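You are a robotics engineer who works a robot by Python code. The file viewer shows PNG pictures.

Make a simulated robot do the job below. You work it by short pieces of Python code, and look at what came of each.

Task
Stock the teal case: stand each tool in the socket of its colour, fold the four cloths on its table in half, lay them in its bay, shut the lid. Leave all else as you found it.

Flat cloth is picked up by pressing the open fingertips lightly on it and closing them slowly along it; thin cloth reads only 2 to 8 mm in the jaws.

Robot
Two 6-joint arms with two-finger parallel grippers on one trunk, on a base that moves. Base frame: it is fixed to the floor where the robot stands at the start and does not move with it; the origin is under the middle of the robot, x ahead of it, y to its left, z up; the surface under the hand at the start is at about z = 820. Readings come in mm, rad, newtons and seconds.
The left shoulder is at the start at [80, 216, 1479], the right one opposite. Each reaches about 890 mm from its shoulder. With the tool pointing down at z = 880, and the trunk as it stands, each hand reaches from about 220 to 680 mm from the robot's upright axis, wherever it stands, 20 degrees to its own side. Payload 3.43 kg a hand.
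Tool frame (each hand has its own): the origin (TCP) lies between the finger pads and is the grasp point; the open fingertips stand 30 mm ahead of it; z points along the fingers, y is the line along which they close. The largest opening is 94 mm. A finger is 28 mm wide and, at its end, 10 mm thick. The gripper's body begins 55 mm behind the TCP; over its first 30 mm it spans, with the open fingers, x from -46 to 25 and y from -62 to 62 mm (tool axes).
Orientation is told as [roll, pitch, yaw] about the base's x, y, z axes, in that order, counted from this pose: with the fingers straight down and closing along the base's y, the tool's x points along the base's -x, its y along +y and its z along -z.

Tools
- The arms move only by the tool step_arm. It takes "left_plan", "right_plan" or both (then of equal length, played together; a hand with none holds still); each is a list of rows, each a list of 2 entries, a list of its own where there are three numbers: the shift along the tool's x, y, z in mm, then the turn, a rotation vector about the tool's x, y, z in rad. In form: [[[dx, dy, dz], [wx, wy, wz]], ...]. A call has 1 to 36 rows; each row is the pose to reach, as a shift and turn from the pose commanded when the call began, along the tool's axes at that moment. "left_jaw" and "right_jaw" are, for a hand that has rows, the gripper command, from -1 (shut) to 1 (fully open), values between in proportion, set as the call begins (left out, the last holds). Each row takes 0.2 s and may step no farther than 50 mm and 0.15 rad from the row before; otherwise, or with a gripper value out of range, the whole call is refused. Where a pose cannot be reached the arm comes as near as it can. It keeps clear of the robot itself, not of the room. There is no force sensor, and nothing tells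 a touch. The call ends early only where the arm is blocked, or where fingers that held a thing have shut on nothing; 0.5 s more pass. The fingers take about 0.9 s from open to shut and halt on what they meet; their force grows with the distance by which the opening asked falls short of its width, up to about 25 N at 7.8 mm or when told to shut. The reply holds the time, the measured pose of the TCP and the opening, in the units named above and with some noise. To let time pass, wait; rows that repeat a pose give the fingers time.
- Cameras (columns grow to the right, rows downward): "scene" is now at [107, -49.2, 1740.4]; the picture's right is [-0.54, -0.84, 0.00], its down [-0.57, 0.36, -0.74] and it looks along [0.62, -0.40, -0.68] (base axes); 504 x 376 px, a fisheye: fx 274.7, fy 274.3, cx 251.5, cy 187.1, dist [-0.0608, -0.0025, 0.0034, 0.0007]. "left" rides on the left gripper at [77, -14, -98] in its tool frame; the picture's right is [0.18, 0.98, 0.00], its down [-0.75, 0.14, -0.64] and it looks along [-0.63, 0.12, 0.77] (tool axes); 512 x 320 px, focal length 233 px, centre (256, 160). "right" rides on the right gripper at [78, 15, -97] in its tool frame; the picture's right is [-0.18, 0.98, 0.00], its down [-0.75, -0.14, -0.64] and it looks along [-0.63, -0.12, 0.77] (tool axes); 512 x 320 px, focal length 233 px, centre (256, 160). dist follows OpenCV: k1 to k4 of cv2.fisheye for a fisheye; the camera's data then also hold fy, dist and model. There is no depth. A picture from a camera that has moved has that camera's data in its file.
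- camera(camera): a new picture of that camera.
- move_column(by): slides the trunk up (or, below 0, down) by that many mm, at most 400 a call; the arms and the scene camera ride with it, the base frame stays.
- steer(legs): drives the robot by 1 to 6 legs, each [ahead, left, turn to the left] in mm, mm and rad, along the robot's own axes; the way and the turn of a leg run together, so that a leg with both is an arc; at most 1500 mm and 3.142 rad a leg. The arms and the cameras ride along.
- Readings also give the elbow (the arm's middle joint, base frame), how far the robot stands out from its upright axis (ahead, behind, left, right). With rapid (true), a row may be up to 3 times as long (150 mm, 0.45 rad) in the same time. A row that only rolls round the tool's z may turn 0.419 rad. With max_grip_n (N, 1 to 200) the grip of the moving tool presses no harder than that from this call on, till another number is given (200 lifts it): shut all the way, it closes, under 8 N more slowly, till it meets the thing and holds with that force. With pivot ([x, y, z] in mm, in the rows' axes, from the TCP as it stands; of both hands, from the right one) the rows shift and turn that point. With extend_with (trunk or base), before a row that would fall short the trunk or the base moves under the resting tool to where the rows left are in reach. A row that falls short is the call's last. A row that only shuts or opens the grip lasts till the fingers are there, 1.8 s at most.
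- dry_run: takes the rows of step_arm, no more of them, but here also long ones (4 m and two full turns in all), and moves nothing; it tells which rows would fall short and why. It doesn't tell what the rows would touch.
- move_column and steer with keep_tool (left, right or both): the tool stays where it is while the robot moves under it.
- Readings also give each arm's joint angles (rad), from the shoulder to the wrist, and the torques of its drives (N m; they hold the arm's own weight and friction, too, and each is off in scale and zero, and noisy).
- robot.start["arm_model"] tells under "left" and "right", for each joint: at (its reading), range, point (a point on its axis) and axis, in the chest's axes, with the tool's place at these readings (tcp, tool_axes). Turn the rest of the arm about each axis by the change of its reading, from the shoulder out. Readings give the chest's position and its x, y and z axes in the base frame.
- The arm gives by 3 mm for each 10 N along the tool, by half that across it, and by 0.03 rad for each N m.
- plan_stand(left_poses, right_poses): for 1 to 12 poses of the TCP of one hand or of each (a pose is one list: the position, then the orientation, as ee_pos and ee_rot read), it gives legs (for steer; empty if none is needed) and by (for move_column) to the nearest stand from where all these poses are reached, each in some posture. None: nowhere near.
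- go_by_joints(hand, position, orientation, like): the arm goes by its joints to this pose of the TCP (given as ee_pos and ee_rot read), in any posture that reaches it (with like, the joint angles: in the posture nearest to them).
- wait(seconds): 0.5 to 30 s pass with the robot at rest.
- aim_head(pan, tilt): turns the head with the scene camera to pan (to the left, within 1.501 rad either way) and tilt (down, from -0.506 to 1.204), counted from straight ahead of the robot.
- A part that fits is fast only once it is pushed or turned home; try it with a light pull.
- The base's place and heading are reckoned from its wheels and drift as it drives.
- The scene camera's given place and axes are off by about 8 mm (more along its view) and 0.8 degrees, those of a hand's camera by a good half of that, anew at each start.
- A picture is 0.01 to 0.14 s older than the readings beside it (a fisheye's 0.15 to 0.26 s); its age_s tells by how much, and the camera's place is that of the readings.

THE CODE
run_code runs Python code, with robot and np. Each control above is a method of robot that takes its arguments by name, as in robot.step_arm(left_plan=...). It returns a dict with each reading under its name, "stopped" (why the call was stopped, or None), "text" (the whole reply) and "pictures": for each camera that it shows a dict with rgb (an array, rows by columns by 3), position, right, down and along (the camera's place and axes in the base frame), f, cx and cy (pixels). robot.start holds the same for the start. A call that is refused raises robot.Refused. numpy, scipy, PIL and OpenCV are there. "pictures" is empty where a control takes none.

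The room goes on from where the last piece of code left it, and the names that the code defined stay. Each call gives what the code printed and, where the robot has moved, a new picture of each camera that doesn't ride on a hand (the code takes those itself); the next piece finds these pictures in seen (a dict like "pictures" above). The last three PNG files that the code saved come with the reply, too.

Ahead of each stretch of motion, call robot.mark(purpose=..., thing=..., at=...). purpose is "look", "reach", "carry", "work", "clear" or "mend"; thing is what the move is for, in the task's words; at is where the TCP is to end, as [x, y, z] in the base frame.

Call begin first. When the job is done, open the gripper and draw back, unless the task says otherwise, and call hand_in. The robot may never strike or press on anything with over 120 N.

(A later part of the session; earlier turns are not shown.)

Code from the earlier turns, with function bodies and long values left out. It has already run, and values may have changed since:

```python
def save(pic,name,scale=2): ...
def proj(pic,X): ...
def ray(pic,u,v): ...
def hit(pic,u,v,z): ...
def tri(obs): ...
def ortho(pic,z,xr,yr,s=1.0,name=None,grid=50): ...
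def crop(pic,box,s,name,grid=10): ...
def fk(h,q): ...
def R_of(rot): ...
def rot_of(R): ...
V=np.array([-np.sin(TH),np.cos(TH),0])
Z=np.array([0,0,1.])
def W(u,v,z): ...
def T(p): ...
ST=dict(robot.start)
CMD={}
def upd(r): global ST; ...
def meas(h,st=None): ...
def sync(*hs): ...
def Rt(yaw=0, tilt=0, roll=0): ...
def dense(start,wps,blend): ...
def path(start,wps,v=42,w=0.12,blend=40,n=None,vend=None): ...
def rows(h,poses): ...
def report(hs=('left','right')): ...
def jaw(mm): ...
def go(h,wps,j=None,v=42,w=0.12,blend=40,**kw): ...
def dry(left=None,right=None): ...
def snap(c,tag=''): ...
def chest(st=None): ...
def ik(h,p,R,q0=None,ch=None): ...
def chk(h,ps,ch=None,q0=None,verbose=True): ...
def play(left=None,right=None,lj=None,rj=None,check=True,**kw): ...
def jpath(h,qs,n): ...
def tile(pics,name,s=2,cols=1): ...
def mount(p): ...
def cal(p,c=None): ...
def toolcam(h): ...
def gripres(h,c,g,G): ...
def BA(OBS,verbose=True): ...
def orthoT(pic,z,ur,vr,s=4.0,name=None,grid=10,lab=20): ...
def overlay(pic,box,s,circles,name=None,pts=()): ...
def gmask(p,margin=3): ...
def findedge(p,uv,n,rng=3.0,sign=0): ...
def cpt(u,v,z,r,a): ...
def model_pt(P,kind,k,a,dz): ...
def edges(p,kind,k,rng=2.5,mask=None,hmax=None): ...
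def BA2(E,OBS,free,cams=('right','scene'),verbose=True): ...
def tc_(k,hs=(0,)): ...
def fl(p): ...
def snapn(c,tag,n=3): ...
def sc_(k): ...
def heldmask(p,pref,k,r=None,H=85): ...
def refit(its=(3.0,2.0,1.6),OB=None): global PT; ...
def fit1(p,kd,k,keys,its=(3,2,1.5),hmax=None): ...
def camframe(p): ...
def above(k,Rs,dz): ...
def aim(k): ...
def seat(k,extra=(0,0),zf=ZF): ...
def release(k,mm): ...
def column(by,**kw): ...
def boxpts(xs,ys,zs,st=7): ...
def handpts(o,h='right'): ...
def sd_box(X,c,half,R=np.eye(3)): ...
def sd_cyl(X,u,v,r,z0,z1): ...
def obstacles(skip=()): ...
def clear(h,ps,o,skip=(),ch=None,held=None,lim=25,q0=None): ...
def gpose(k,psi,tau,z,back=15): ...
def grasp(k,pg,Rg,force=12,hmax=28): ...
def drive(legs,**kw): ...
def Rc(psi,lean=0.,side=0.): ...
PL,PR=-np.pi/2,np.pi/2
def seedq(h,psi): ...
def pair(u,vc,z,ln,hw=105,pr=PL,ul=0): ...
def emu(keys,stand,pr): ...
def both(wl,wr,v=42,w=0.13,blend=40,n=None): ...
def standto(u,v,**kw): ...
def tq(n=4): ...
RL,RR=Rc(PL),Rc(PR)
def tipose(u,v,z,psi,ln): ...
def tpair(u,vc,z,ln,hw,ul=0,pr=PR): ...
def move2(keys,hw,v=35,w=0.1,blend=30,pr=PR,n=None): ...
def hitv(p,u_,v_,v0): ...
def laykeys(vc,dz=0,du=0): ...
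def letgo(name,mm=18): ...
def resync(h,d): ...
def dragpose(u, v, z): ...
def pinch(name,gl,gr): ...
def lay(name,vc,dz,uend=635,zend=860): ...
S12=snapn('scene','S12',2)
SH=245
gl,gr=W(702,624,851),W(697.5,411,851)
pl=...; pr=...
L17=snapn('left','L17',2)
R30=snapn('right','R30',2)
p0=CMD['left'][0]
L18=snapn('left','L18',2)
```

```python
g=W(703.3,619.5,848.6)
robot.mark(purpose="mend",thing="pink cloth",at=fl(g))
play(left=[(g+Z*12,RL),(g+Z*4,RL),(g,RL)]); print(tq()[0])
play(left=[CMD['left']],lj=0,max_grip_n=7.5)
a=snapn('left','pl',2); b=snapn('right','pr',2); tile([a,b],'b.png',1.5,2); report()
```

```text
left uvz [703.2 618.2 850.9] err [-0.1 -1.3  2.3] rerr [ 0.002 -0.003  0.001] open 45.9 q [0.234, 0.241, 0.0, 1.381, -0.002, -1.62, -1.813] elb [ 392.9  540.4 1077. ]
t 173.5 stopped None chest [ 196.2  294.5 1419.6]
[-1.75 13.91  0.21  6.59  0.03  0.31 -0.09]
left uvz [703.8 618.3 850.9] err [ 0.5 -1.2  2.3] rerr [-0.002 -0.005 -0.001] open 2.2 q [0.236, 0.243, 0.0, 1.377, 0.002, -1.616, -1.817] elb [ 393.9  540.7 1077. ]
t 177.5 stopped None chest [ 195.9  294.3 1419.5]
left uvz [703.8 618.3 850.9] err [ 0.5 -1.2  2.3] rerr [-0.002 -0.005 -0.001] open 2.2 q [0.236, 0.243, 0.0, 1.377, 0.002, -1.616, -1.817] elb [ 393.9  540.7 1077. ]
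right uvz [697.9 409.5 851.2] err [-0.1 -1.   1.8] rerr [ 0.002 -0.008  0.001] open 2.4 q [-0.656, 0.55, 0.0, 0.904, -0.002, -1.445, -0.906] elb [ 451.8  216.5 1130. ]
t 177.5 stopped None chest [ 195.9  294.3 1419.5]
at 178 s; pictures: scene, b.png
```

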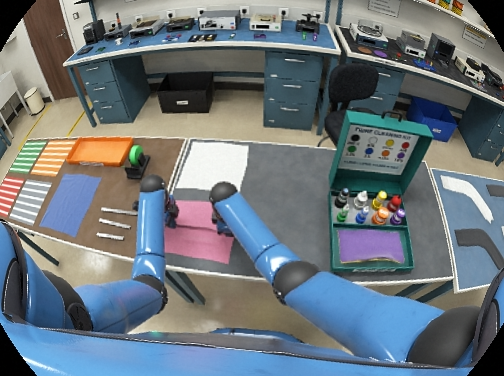

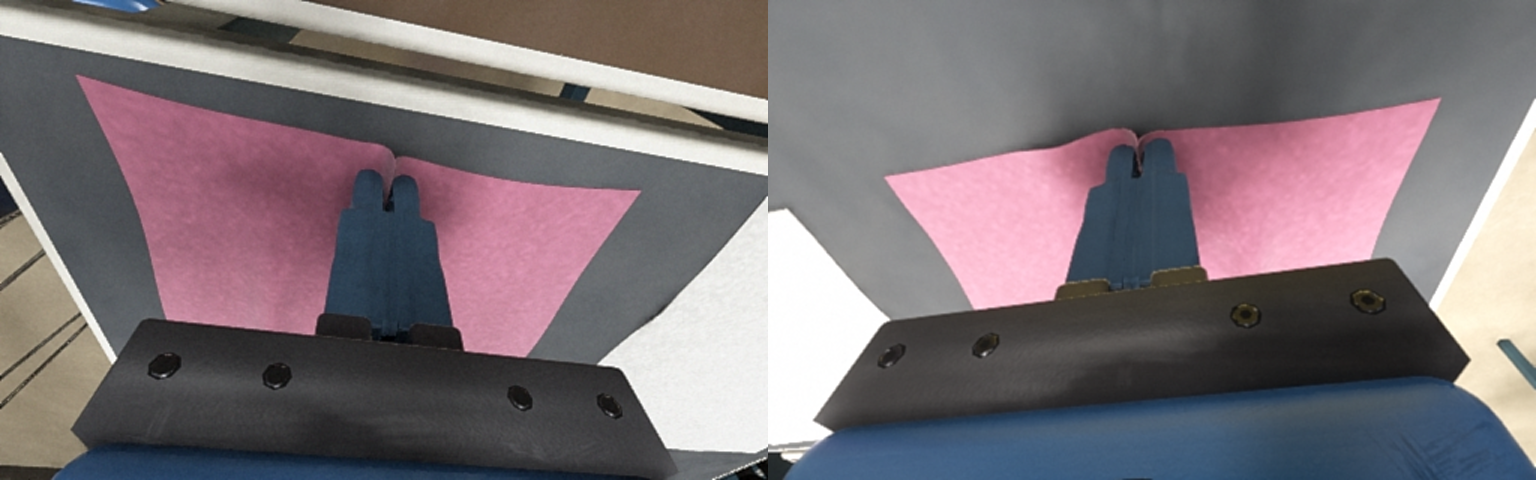

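```python
hw=105.0
bv=T(list(ST['robot x, y, heading'][:2])+[0])[1]; back=bv-55
pl,pr=move2([(700.6,515,900,0.0,2.6),(702,505,990,0.22,0),(708,420,992,0.25),(720,-88+back,988,0.28)],hw,v=34,blend=35)
robot.mark(purpose="carry",thing="pink cloth",at=fl(W(712,17,1015)))
play(pl,pr,max_grip_n=15)
standto(195,55)
L19=snapn('left','L19',2); R31=snapn('right','R31',2); tile([L19,R31],'b.png')
tile([orthoT(p,861,(540,900),(-280,100),2.1,None,10,50) for p in (L19,R31)],'a.png',1,2)
```

```text
left uvz [ 711.8  257.9 1016.6] err [ 0.  -1.  -0.2] rerr [ 0.002  0.    -0.002] open 2.2 q [-0.599, 0.358, 0.0, 1.717, -0.161, -1.836, -1.045] elb [ 408.5  421.3 1093. ]
right uvz [ 711.3   47.9 1016.3] err [-0.4 -1.  -0.5] rerr [-0.    -0.001 -0.001] open 2.2 q [0.096, 0.155, 0.0, 2.005, 0.026, -1.881, -1.644] elb [ 371.1   72.3 1067. ]
t 181.5 stopped None chest [ 196.8  295.3 1419.5]
left uvz [ 708.4   13.3 1016.8] err [0. 0. 0.] rerr [0. 0. 0.] open 2.2 q [-0.599, 0.358, 0.0, 1.717, -0.161, -1.838, -1.047] elb [ 404.5  177.5 1093. ]
right uvz [ 708.7 -196.9 1016.3] err [0. 0. 0.] rerr [0. 0. 0.] open 2.2 q [0.098, 0.157, 0.0, 2.005, 0.026, -1.881, -1.644] elb [ 368.4 -172.1 1068. ]
t 184.1 stopped None chest [ 193.3   49.2 1419.5]
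base [192.6  47.6   0. ] 0.014999999999999958 [550.0, 350.0, 360.0, 360.0]
at 184 s; pictures: scene, b.png, a.png
```

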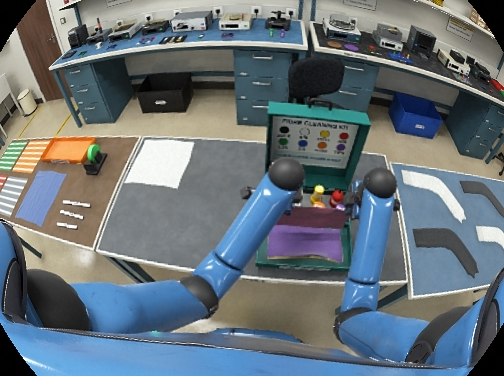

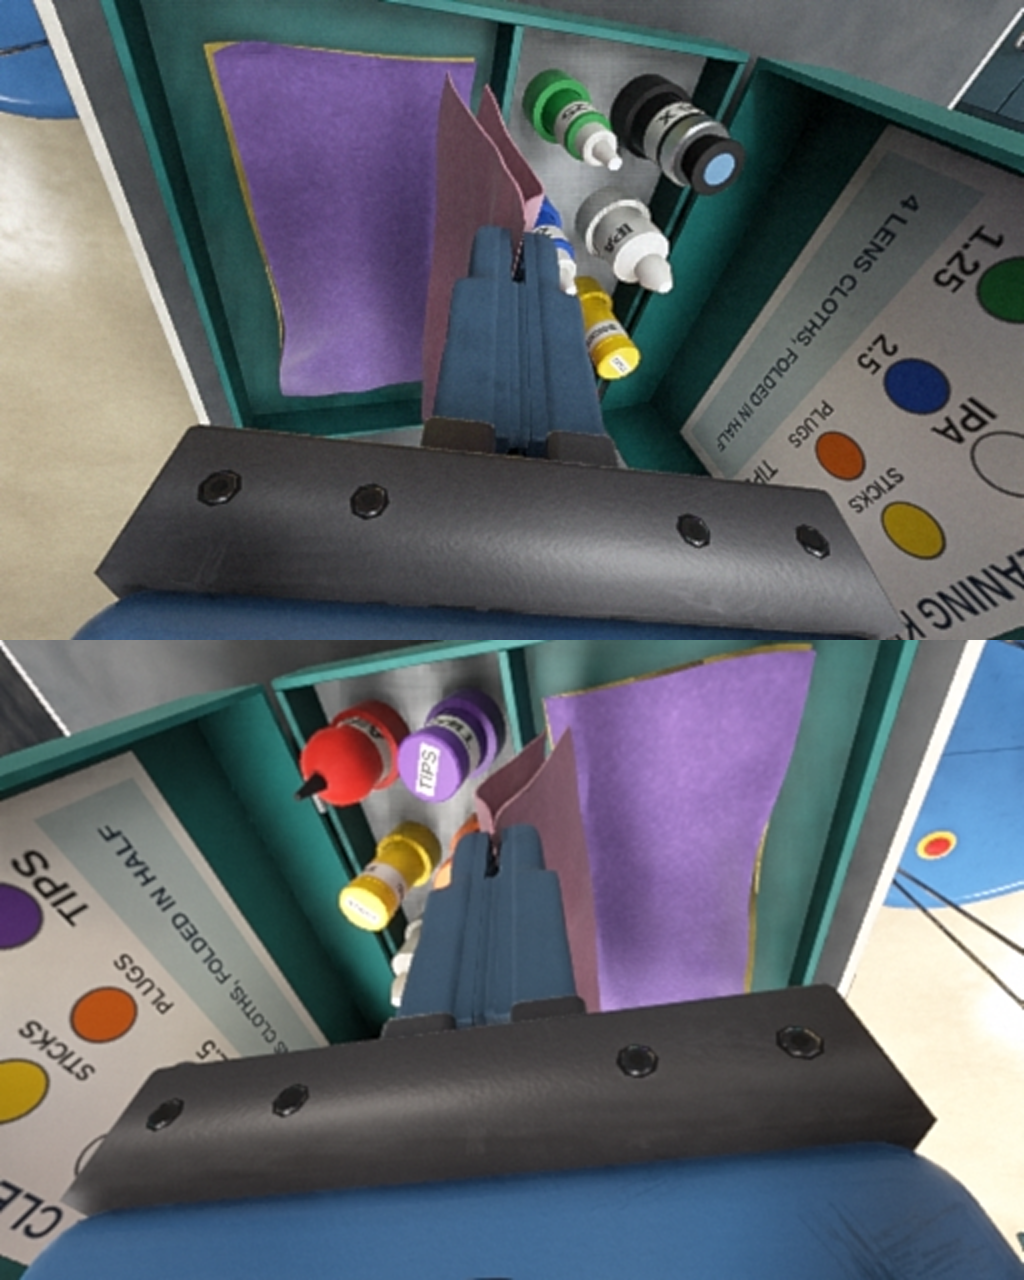

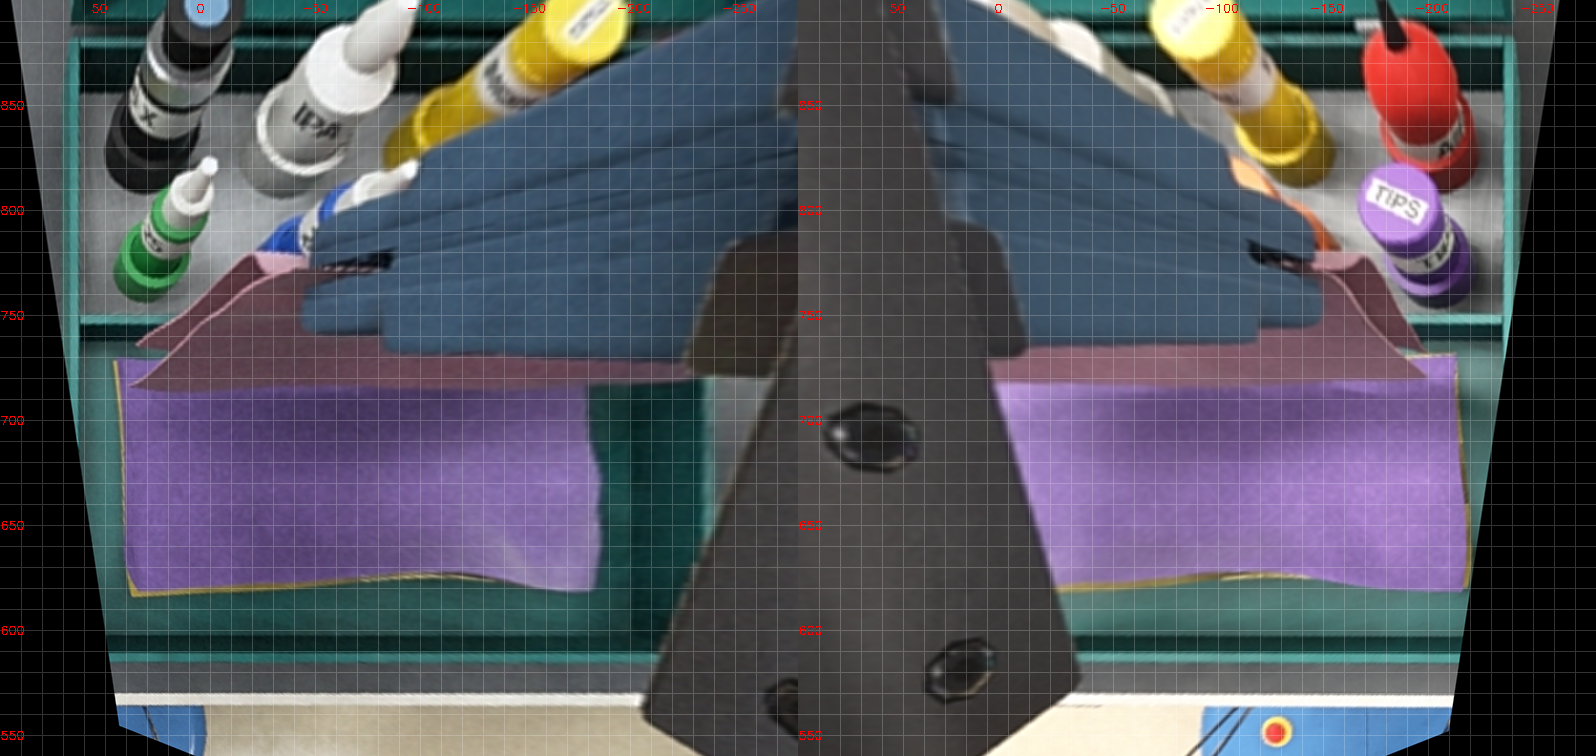

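```python
lay('pink cloth',-89,6,uend=633,zend=863)
```

```text
left uvz [613.3  16.5 885.8] err [-0.4  0.5 -0.1] rerr [-0.001  0.003  0.001] open 2.2 q [-0.883, -0.08, 0.0, 1.728, -0.553, -1.208, -0.614] elb [ 275.3  260.6 1056. ]
right uvz [ 613.4 -193.4  886.2] err [-0.3  0.6  0.3] rerr [-0.003 -0.002  0.003] open 2.2 q [0.154, -0.412, 0.0, 2.005, 0.119, -0.897, -1.756] elb [ 165.4 -148.6 1073. ]
t 187.2 stopped None chest [ 193.1   50.3 1419.5]
at 187 s; pictures: scene, b.png, a.png
```

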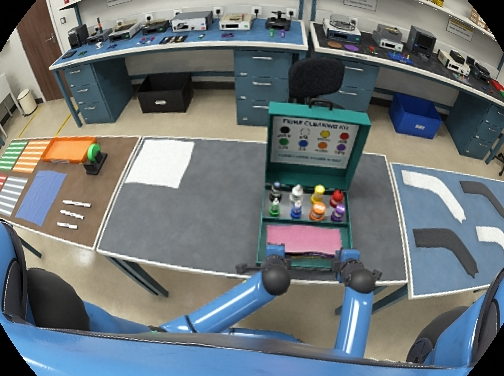

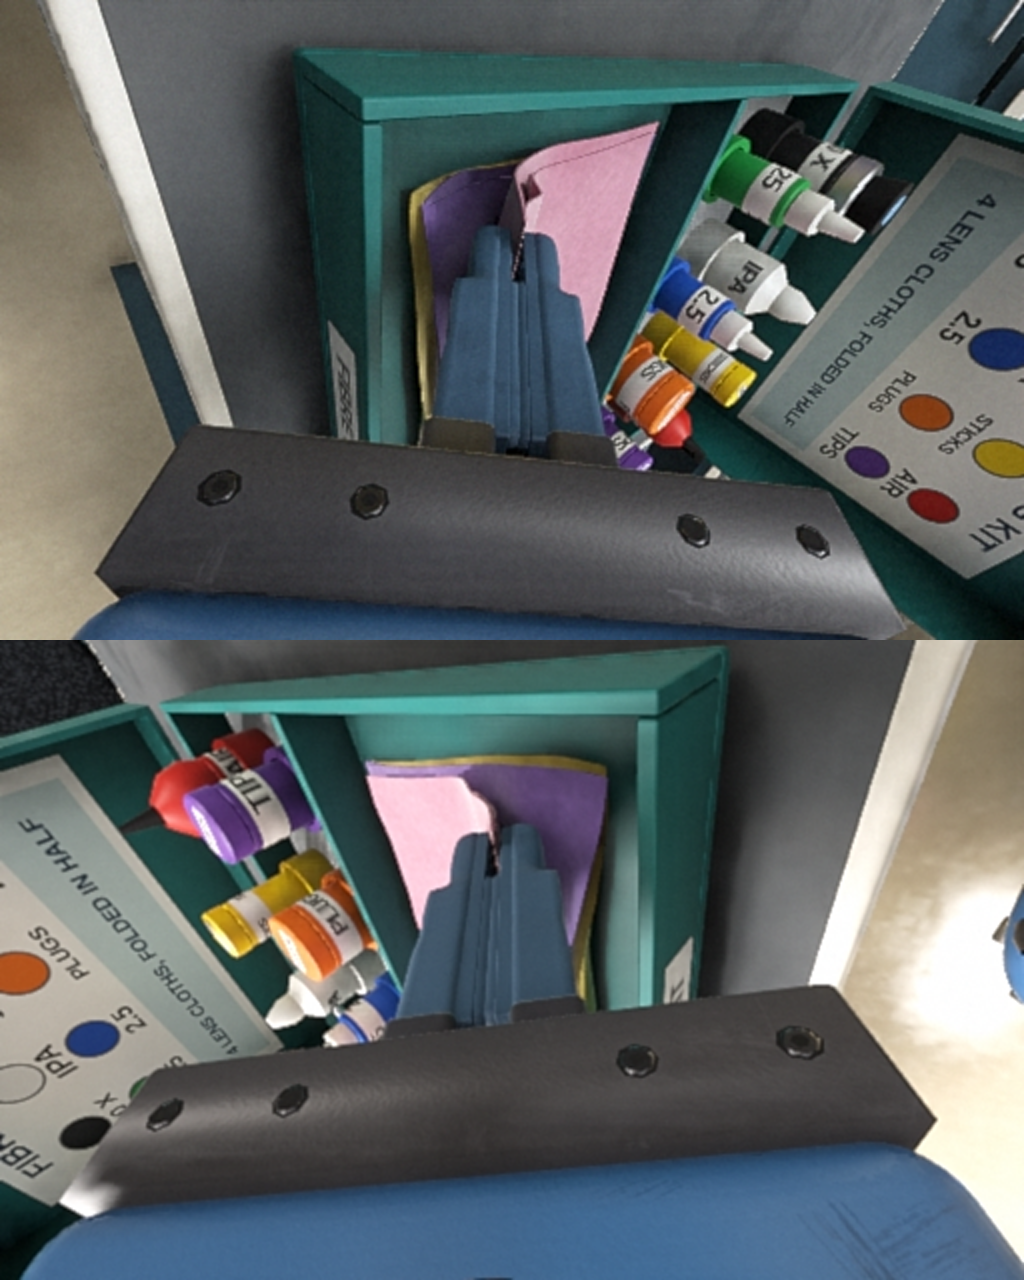

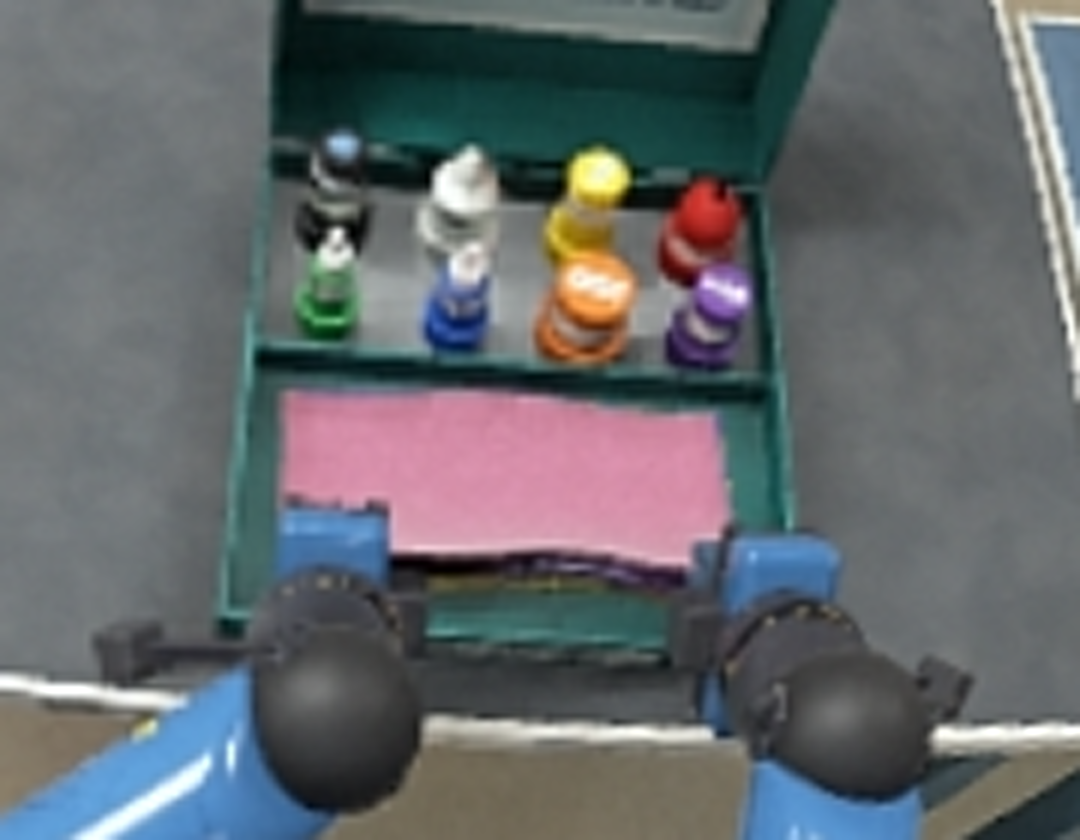

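```python
letgo('pink cloth')
S13=snapn('scene','S13',2); crop(S13,(220,160,400,300),6,'c.png',0)
bv=T(list(ST['robot x, y, heading'][:2])+[0])[1]; SH=300-bv
wl=[(W(625,150,955),Rc(PL*0.7,0.5)),(W(790,522-SH-15,930),Rt(-0.1,0.35)),dragpose(880,522-SH,862)]
pl=path(CMD['left'],wl,w=0.14,blend=45); clear('left',pl,94)
robot.mark(purpose="reach",thing="white cloth",at=fl(dragpose(884,522,862)[0]))
play(left=pl,lj=94)
standto(195,300)
L20=snapn('left','L20',2); orthoT(L20,822,(780,1140),(340,700),2.2,'a.png',10,50)
```

```text
every row is in reach
left uvz [578.3  17.2 928. ] err [ 0.   1.2 -0. ] rerr [-0.001  0.003  0.001] open 18.1 q [-0.969, -0.138, 0.0, 1.916, -0.565, -1.365, -0.613] elb [ 262.7  277.3 1056. ]
right uvz [ 578.1 -193.3  928.1] err [-0.2  0.7  0.1] rerr [-0.001 -0.002  0.003] open 18.1 q [0.182, -0.518, 0.0, 2.199, 0.133, -0.99, -1.775] elb [ 129.9 -139.4 1087. ]
t 189.4 stopped None chest [ 193.3   50.2 1419.5]
ikerr 0.0 q [-0.91 -0.19  0.97 -0.52 -1.5  -0.69] [-0.01  0.57  2.09  0.03 -1.19 -0.01] {}
left uvz [882.1 271.7 895.6] err [-0.8  1.9  0.6] rerr [-0.002 -0.     0.003] open 94.0 q [-0.003, 0.564, 0.0, 0.983, 0.005, -1.196, -0.007] elb [ 495.2  269.  1133. ]
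t 192.9 stopped None chest [ 193.    50.3 1419.5]
left uvz [884.7 529.3 894.8] err [0. 0. 0.] rerr [0. 0. 0.] open 94.0 q [-0.003, 0.562, 0.0, 0.984, 0.003, -1.194, -0.007] elb [ 496.6  525.7 1133. ]
right uvz [581.2  64.9 928.4] err [0. 0. 0.] rerr [0. 0. 0.] open 18.1 q [0.182, -0.518, 0.0, 2.199, 0.131, -0.99, -1.775] elb [ 133.5  117.  1086. ]
t 195.4 stopped None chest [ 195.9  308.8 1419.5]
base [195.  306.1   0. ] 0.01100000000000001 [720.0, 350.0, 360.0, 360.0]
at 195 s; pictures: scene, c.png, a.png
```

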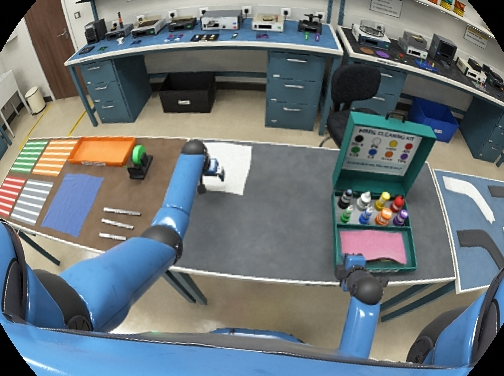

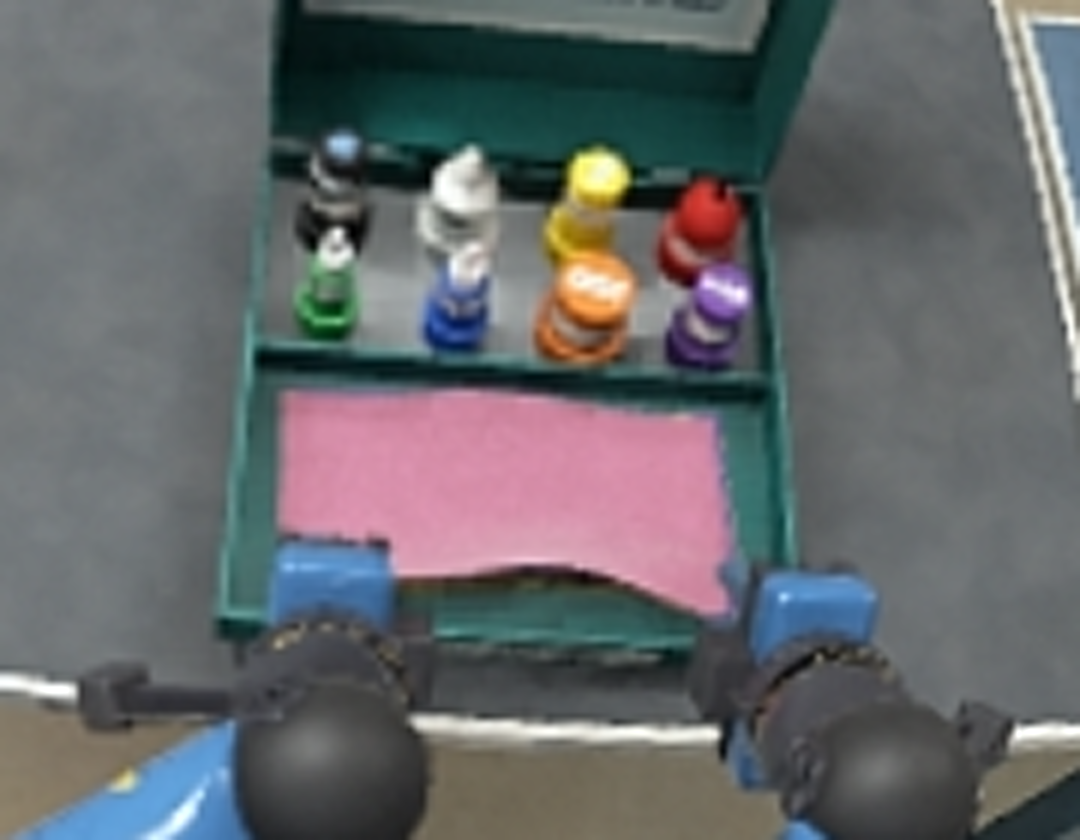

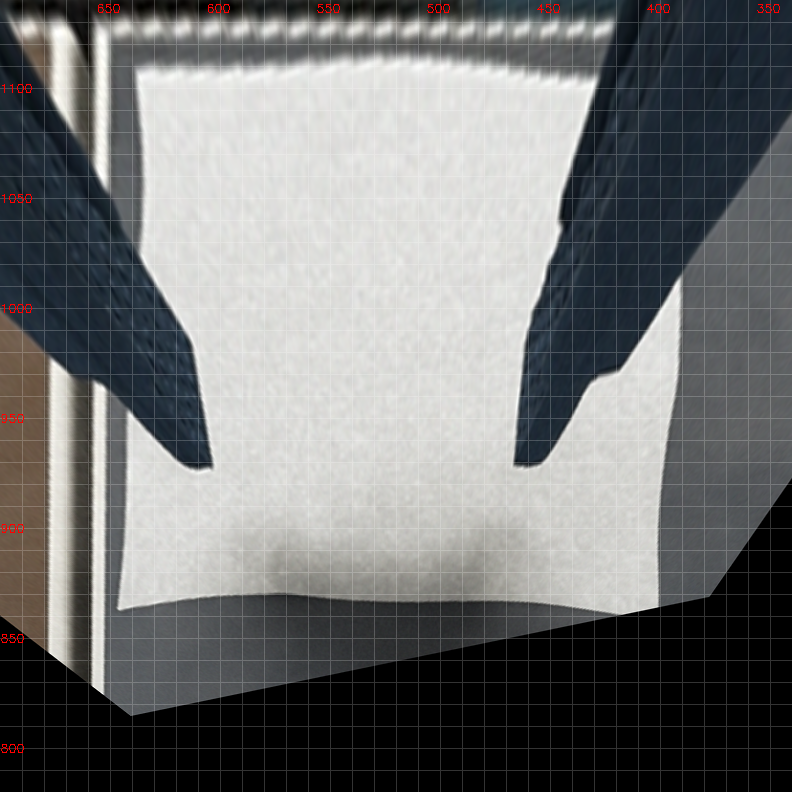

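```python
robot.mark(purpose="reach",thing="white cloth",at=fl(dragpose(888,521,819.3)[0]))
play(left=[dragpose(887,523,842),dragpose(888,521,826),dragpose(888,521,819.3)]); print(tq()[0])
ez=meas('left')[0][2]-CMD['left'][0][2]
if not 0.4<ez<4: raise RuntimeError(ez)
pl=path(CMD['left'],[dragpose(618,508,819.2)],v=28)
robot.mark(purpose="work",thing="white cloth",at=fl(pl[-1][0]))
play(left=pl); print(tq()[0])
L21=snapn('left','L21',2); save(L21,'b.png')
S14=snapn('scene','S14'); orthoT(S14,822,(520,1170),(-280,720),1.5,'c.png',50,50)
```

```text
left uvz [890.6 519.4 853.7] err [-0.2 -1.6  1.4] rerr [-0.002 -0.001  0.002] open 94.0 q [-0.019, 0.635, 0.0, 0.723, -0.002, -1.004, 0.01] elb [ 517.3  521.7 1150. ]
t 196.6 stopped None chest [ 195.3  306.7 1419.6]
[-0.39 19.18  0.49  7.27 -0.04 -0.07  0.02]
left uvz [620.9 506.9 853.8] err [ 0.  -1.1  1.6] rerr [-0.002 -0.006  0.001] open 94.0 q [-0.072, -0.218, 0.0, 1.868, -0.021, -1.293, 0.063] elb [ 230.8  525.8 1058. ]
t 199.1 stopped None chest [ 195.3  306.6 1419.5]
[-0.83  3.71 -0.14  6.82  0.24 -0.46 -0.11]
at 199 s; pictures: scene, b.png, c.png
```

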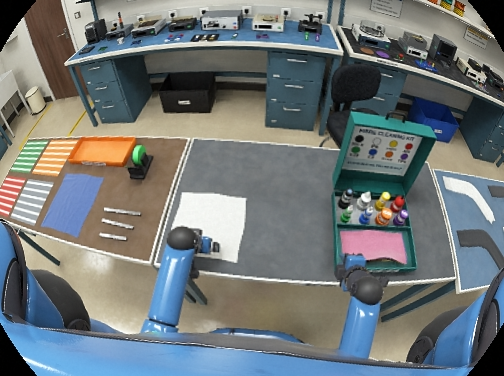

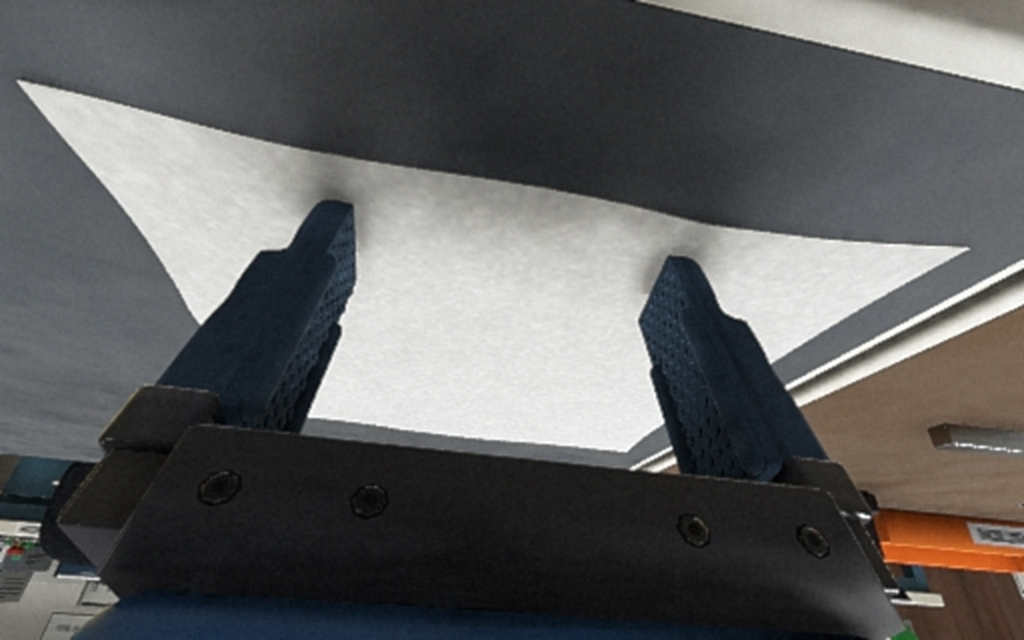

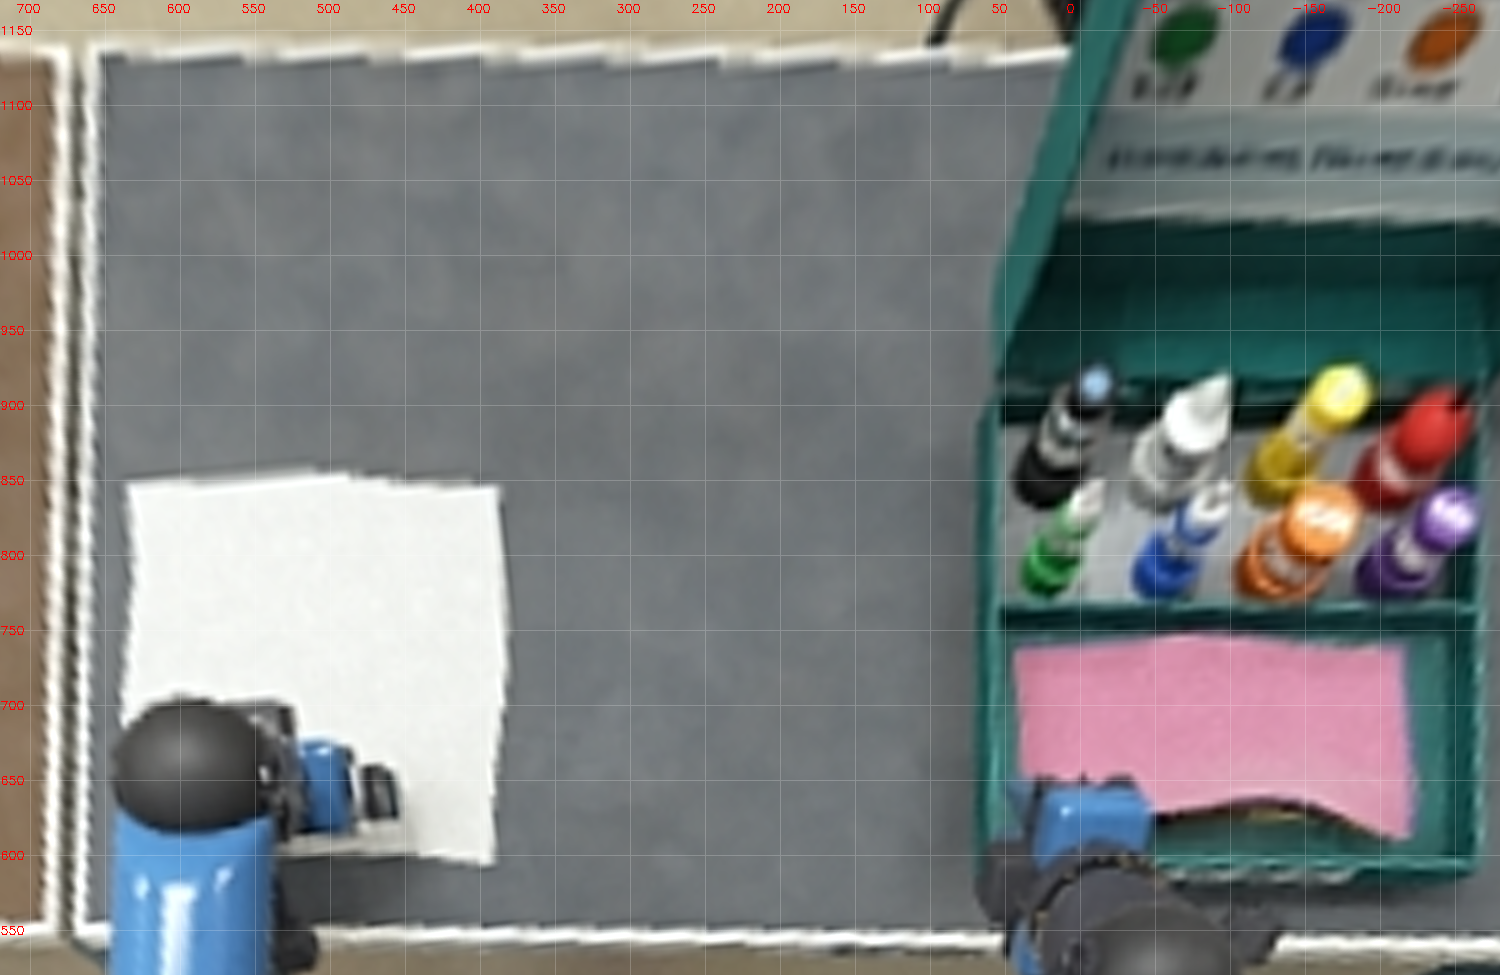

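```python
gl,gr=W(724,609,851),W(720,400,851)
pl,pr=both([(CMD['left'][0]+W(5,0,35),Rt(-0.1,0.32)),(gl+Z*62,RL)],[(W(640,230,950),Rc(PR,0.45)),(W(700,380,940),Rc(PR,0.1)),(gr+Z*62,RR)],w=0.14,blend=35)
robot.mark(purpose="reach",thing="white cloth",at=fl(pl[-1][0]))
play(pl,pr,lj=46,rj=46)
L22=snapn('left','L22',2); R32=snapn('right','R32',2)
tile([orthoT(p,822,(540,900),(330,690),2.2,None,10,50) for p in (L22,R32)],'a.png',1,2)
S15=snapn('scene','S15',4); crop(S15,(310,190,430,290),9,'c.png',10)
```

```text
left uvz [723.8 607.4 914.1] err [-0.2 -1.6  1.1] rerr [-0.003 -0.001 -0.004] open 45.9 q [0.173, 0.293, 0.0, 1.504, 0.003, -1.798, -1.761] elb [ 411.   549.2 1084. ]
right uvz [720.4 398.5 912.9] err [ 0.4 -1.5 -0.1] rerr [ 0.002  0.005 -0.001] open 46.2 q [-0.592, 0.543, 0.0, 1.112, 0.002, -1.658, -0.965] elb [ 458.1  216.8 1129. ]
t 202.1 stopped None chest [ 195.9  306.8 1419.5]
at 202 s; pictures: scene, a.png, c.png
```

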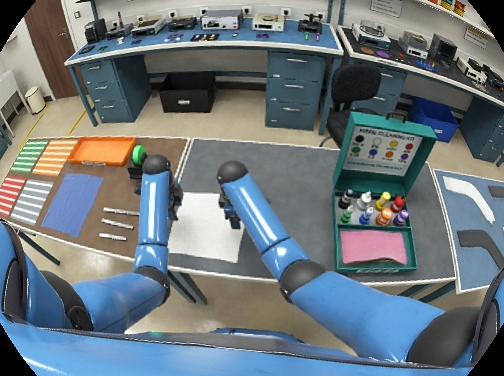

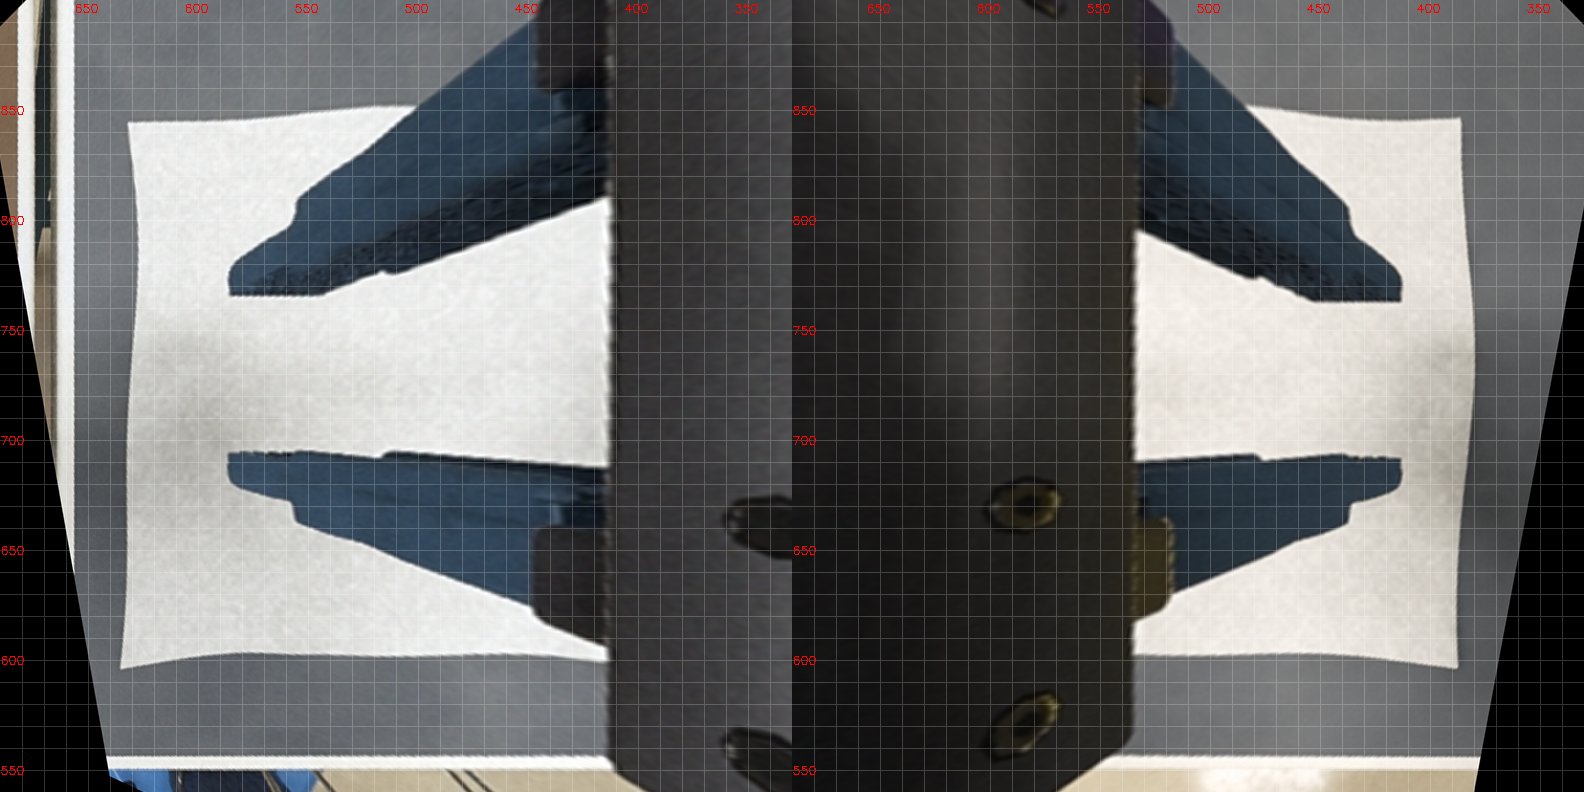

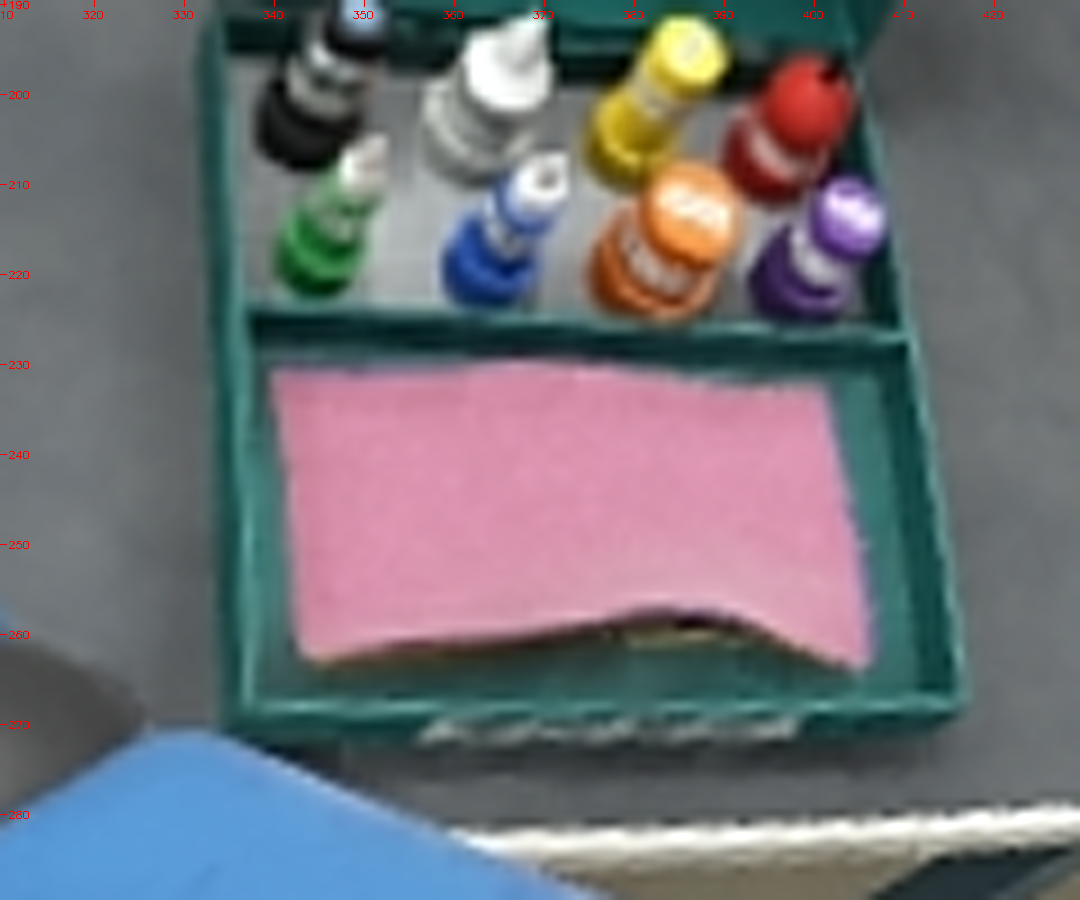

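```python
resync('left',(0,-1.5,0)); resync('right',(0,-1.5,0))
pinch('white cloth',W(723,608.5,848.8),W(722.3,400.5,848.8))
```

```text
left uvz [722.2 608.7 851. ] err [-0.8  0.2  2.2] rerr [-0.003 -0.001 -0.002] open 45.9 q [0.176, 0.29, 0.0, 1.311, 0.002, -1.599, -1.761] elb [ 409.7  549.8 1083. ]
right uvz [722.9 400.7 851.1] err [0.6 0.2 2.3] rerr [ 0.002 -0.001  0.001] open 46.2 q [-0.593, 0.593, 0.0, 0.826, 0.002, -1.421, -0.965] elb [ 469.9  225.4 1140. ]
t 203.1 stopped None chest [ 194.6  306.4 1419.7]
(array([-1.36, 14.39, -0.61,  6.99, -0.14, -0.19,  0.  ]), array([-0.37, 17.86,  0.14,  5.79,  0.1 , -0.05,  0.07]))
left uvz [722.  608.8 850.9] err [-1.   0.3  2.1] rerr [-0.003 -0.002  0.003] open 0.0 q [0.176, 0.288, 0.0, 1.314, 0.002, -1.599, -1.758] elb [ 408.7  549.5 1083. ]
right uvz [722.  401.1 851. ] err [-0.3  0.6  2.2] rerr [ 0.001 -0.004  0.003] open 2.2 q [-0.595, 0.588, 0.0, 0.838, 0.0, -1.422, -0.965] elb [ 468.   224.7 1139. ]
t 206.8 stopped None chest [ 194.5  306.8 1419.5]
at 207 s; pictures: scene, b.png
```

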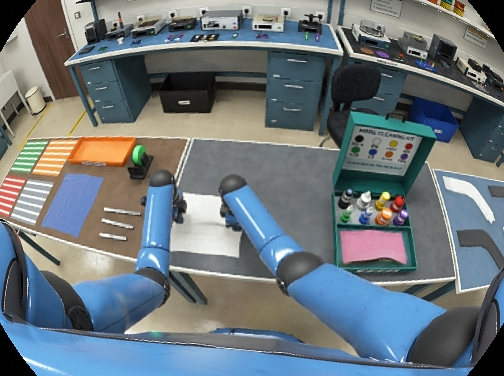

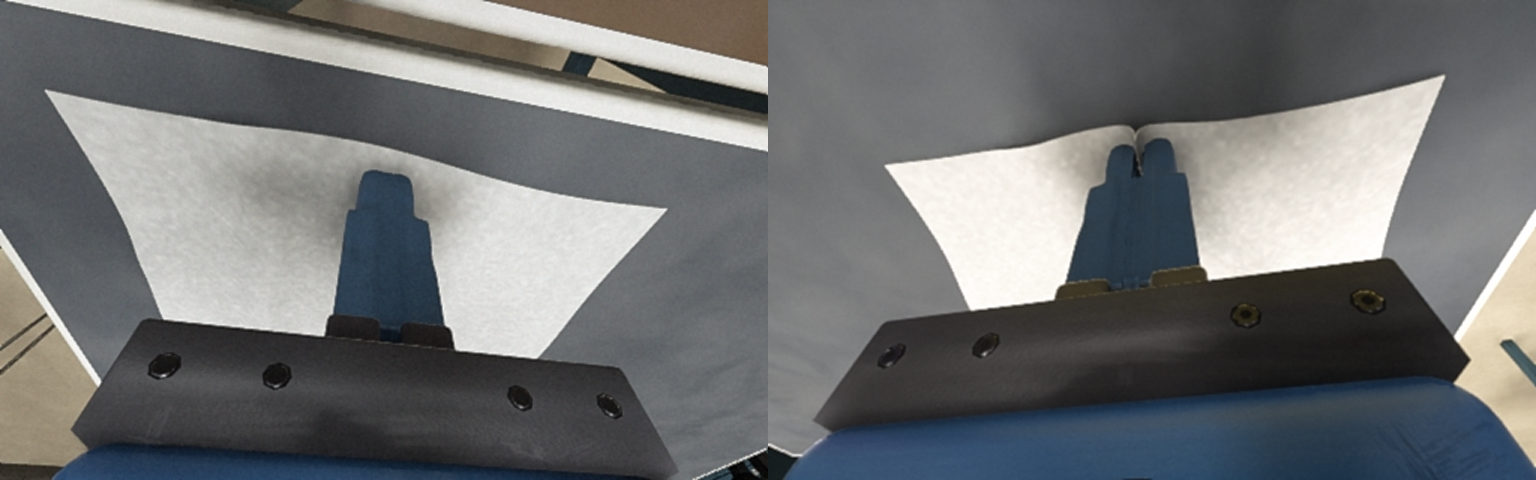

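```python
p0=CMD['left'][0]
robot.mark(purpose="mend",thing="white cloth",at=fl(p0+Z*22))
play(left=[(p0+Z*10,RL),(p0+Z*18,RL),(p0+Z*22,RL)],lj=46)
L23=snapn('left','L23',2); orthoT(L23,822,(560,900),(440,700),3,'a.png',10,50)
```

```text
left uvz [722.1 609.  872.2] err [-0.9  0.5  1.4] rerr [-0.002  0.003  0.003] open 45.6 q [0.176, 0.288, 0.0, 1.381, 0.002, -1.672, -1.758] elb [ 408.7  549.5 1083. ]
t 207.9 stopped None chest [ 194.8  306.9 1419.5]
at 208 s; pictures: scene, a.png
```

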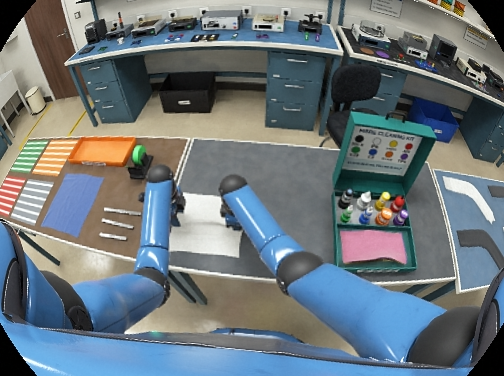

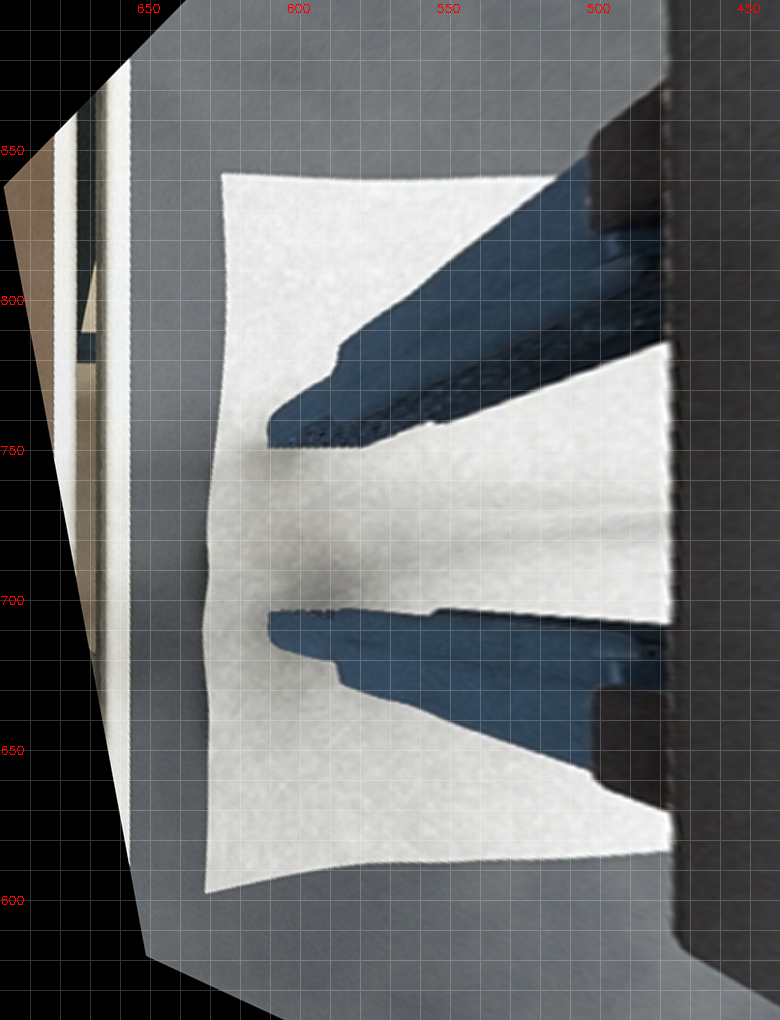

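```python
g=W(724.6,607.5,848.3)
robot.mark(purpose="mend",thing="white cloth",at=fl(g))
play(left=[(g+Z*12,RL),(g+Z*4,RL),(g,RL)]); print(tq()[0])
play(left=[CMD['left']],lj=0,max_grip_n=7.5)
a=snapn('left','pl',2); b=snapn('right','pr',2); tile([a,b],'b.png',1.5,2); report()
```

```text
left uvz [723.9 608.  850.9] err [-0.7  0.5  2.6] rerr [-0.002  0.001  0.003] open 45.4 q [0.173, 0.297, 0.0, 1.3, 0.002, -1.599, -1.754] elb [ 411.9  549.6 1084. ]
t 208.7 stopped None chest [ 194.5  306.7 1419.6]
[-0.72 13.43 -0.18  5.86 -0.08 -0.12 -0.11]
left uvz [724.6 608.  850.8] err [0.  0.5 2.5] rerr [ 0.004 -0.004  0.003] open 2.4 q [0.169, 0.297, 0.0, 1.302, -0.005, -1.597, -1.751] elb [ 411.9  549.6 1084. ]
t 213.1 stopped None chest [ 194.6  306.7 1419.5]
left uvz [724.6 608.  850.8] err [0.  0.5 2.5] rerr [ 0.004 -0.004  0.003] open 2.4 q [0.169, 0.297, 0.0, 1.302, -0.005, -1.597, -1.751] elb [ 411.9  549.6 1084. ]
right uvz [722.2 401.1 851. ] err [-0.1  0.6  2.2] rerr [ 0.003 -0.003  0.001] open 2.2 q [-0.595, 0.588, 0.0, 0.836, 0.002, -1.422, -0.965] elb [ 469.3  224.1 1139. ]
t 213.1 stopped None chest [ 194.6  306.7 1419.5]
at 213 s; pictures: scene, b.png
```

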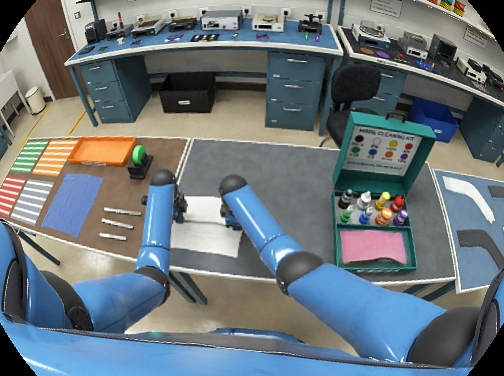

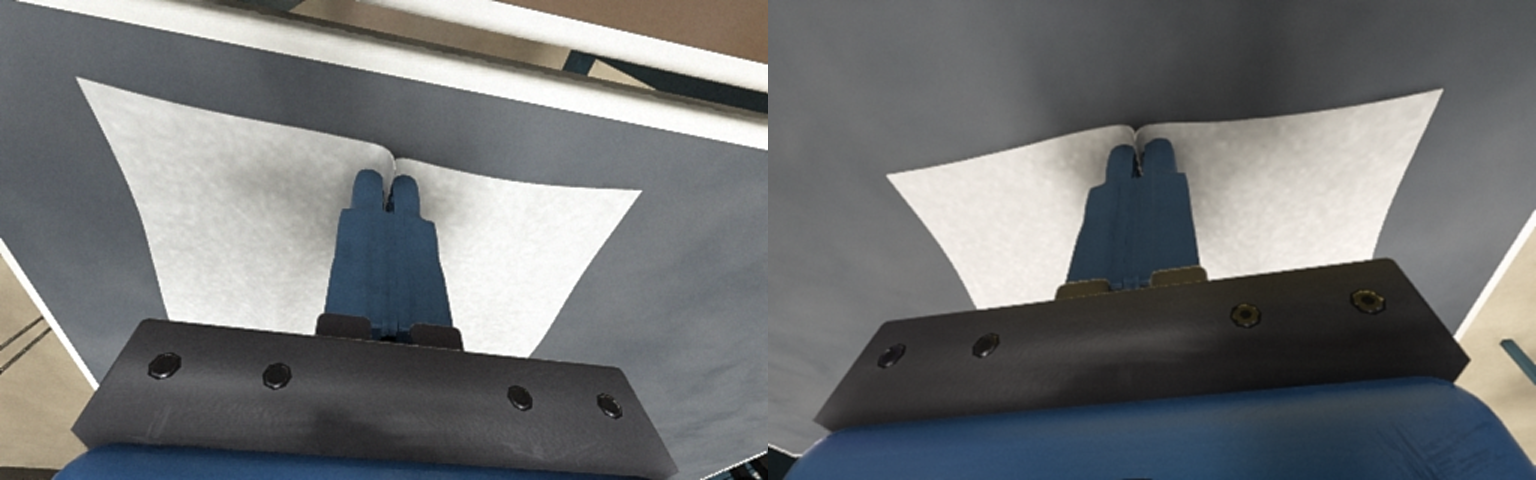

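```python
hw=104.3
bv=T(list(ST['robot x, y, heading'][:2])+[0])[1]; back=bv-55
pl,pr=move2([(723.4,504,900,0.0,1.1),(718,495,990,0.22,0),(715,415,994,0.25),(720,-86+back,992,0.28)],hw,v=34,blend=35)
robot.mark(purpose="carry",thing="white cloth",at=fl(W(712,17,1020)))
play(pl,pr,max_grip_n=15)
standto(195,55)
L24=snapn('left','L24',2); R33=snapn('right','R33',2); tile([L24,R33],'b.png')
tile([orthoT(p,861,(540,900),(-280,100),2.1,None,10,50) for p in (L24,R33)],'a.png',1,2)
S16=snapn('scene','S16',3); orthoT(S16,861,(540,900),(-280,100),2.1,'c.png',10,50)
```

```text
left uvz [ 711.4  269.3 1021.1] err [-0.3  0.2  0.3] rerr [ 0.003  0.001 -0.001] open 2.2 q [-0.6, 0.367, 0.0, 1.717, -0.161, -1.85, -1.047] elb [ 409.7  432.4 1095. ]
right uvz [ 711.2   61.1 1021. ] err [-0.5  0.6  0.2] rerr [-0.002  0.002 -0.003] open 2.2 q [0.094, 0.162, 0.0, 2.012, 0.019, -1.897, -1.642] elb [ 372.9   84.7 1068. ]
t 216.9 stopped None chest [ 195.9  307.3 1419.5]
left uvz [ 713.5   21.7 1021.3] err [0. 0. 0.] rerr [0. 0. 0.] open 2.2 q [-0.6, 0.368, 0.0, 1.717, -0.161, -1.85, -1.047] elb [ 411.1  185.4 1095. ]
right uvz [ 713.5 -186.8 1020.6] err [0. 0. 0.] rerr [0. 0. 0.] open 2.2 q [0.098, 0.164, 0.0, 2.011, 0.024, -1.899, -1.641] elb [ 375.6 -163.  1068. ]
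t 219.7 stopped None chest [ 197.8   58.8 1419.5]
base [195.4  60.8   0. ] 0.013999999999999957 [550.0, 350.0, 360.0, 360.0]
at 220 s; pictures: scene, b.png, a.png, c.png
```

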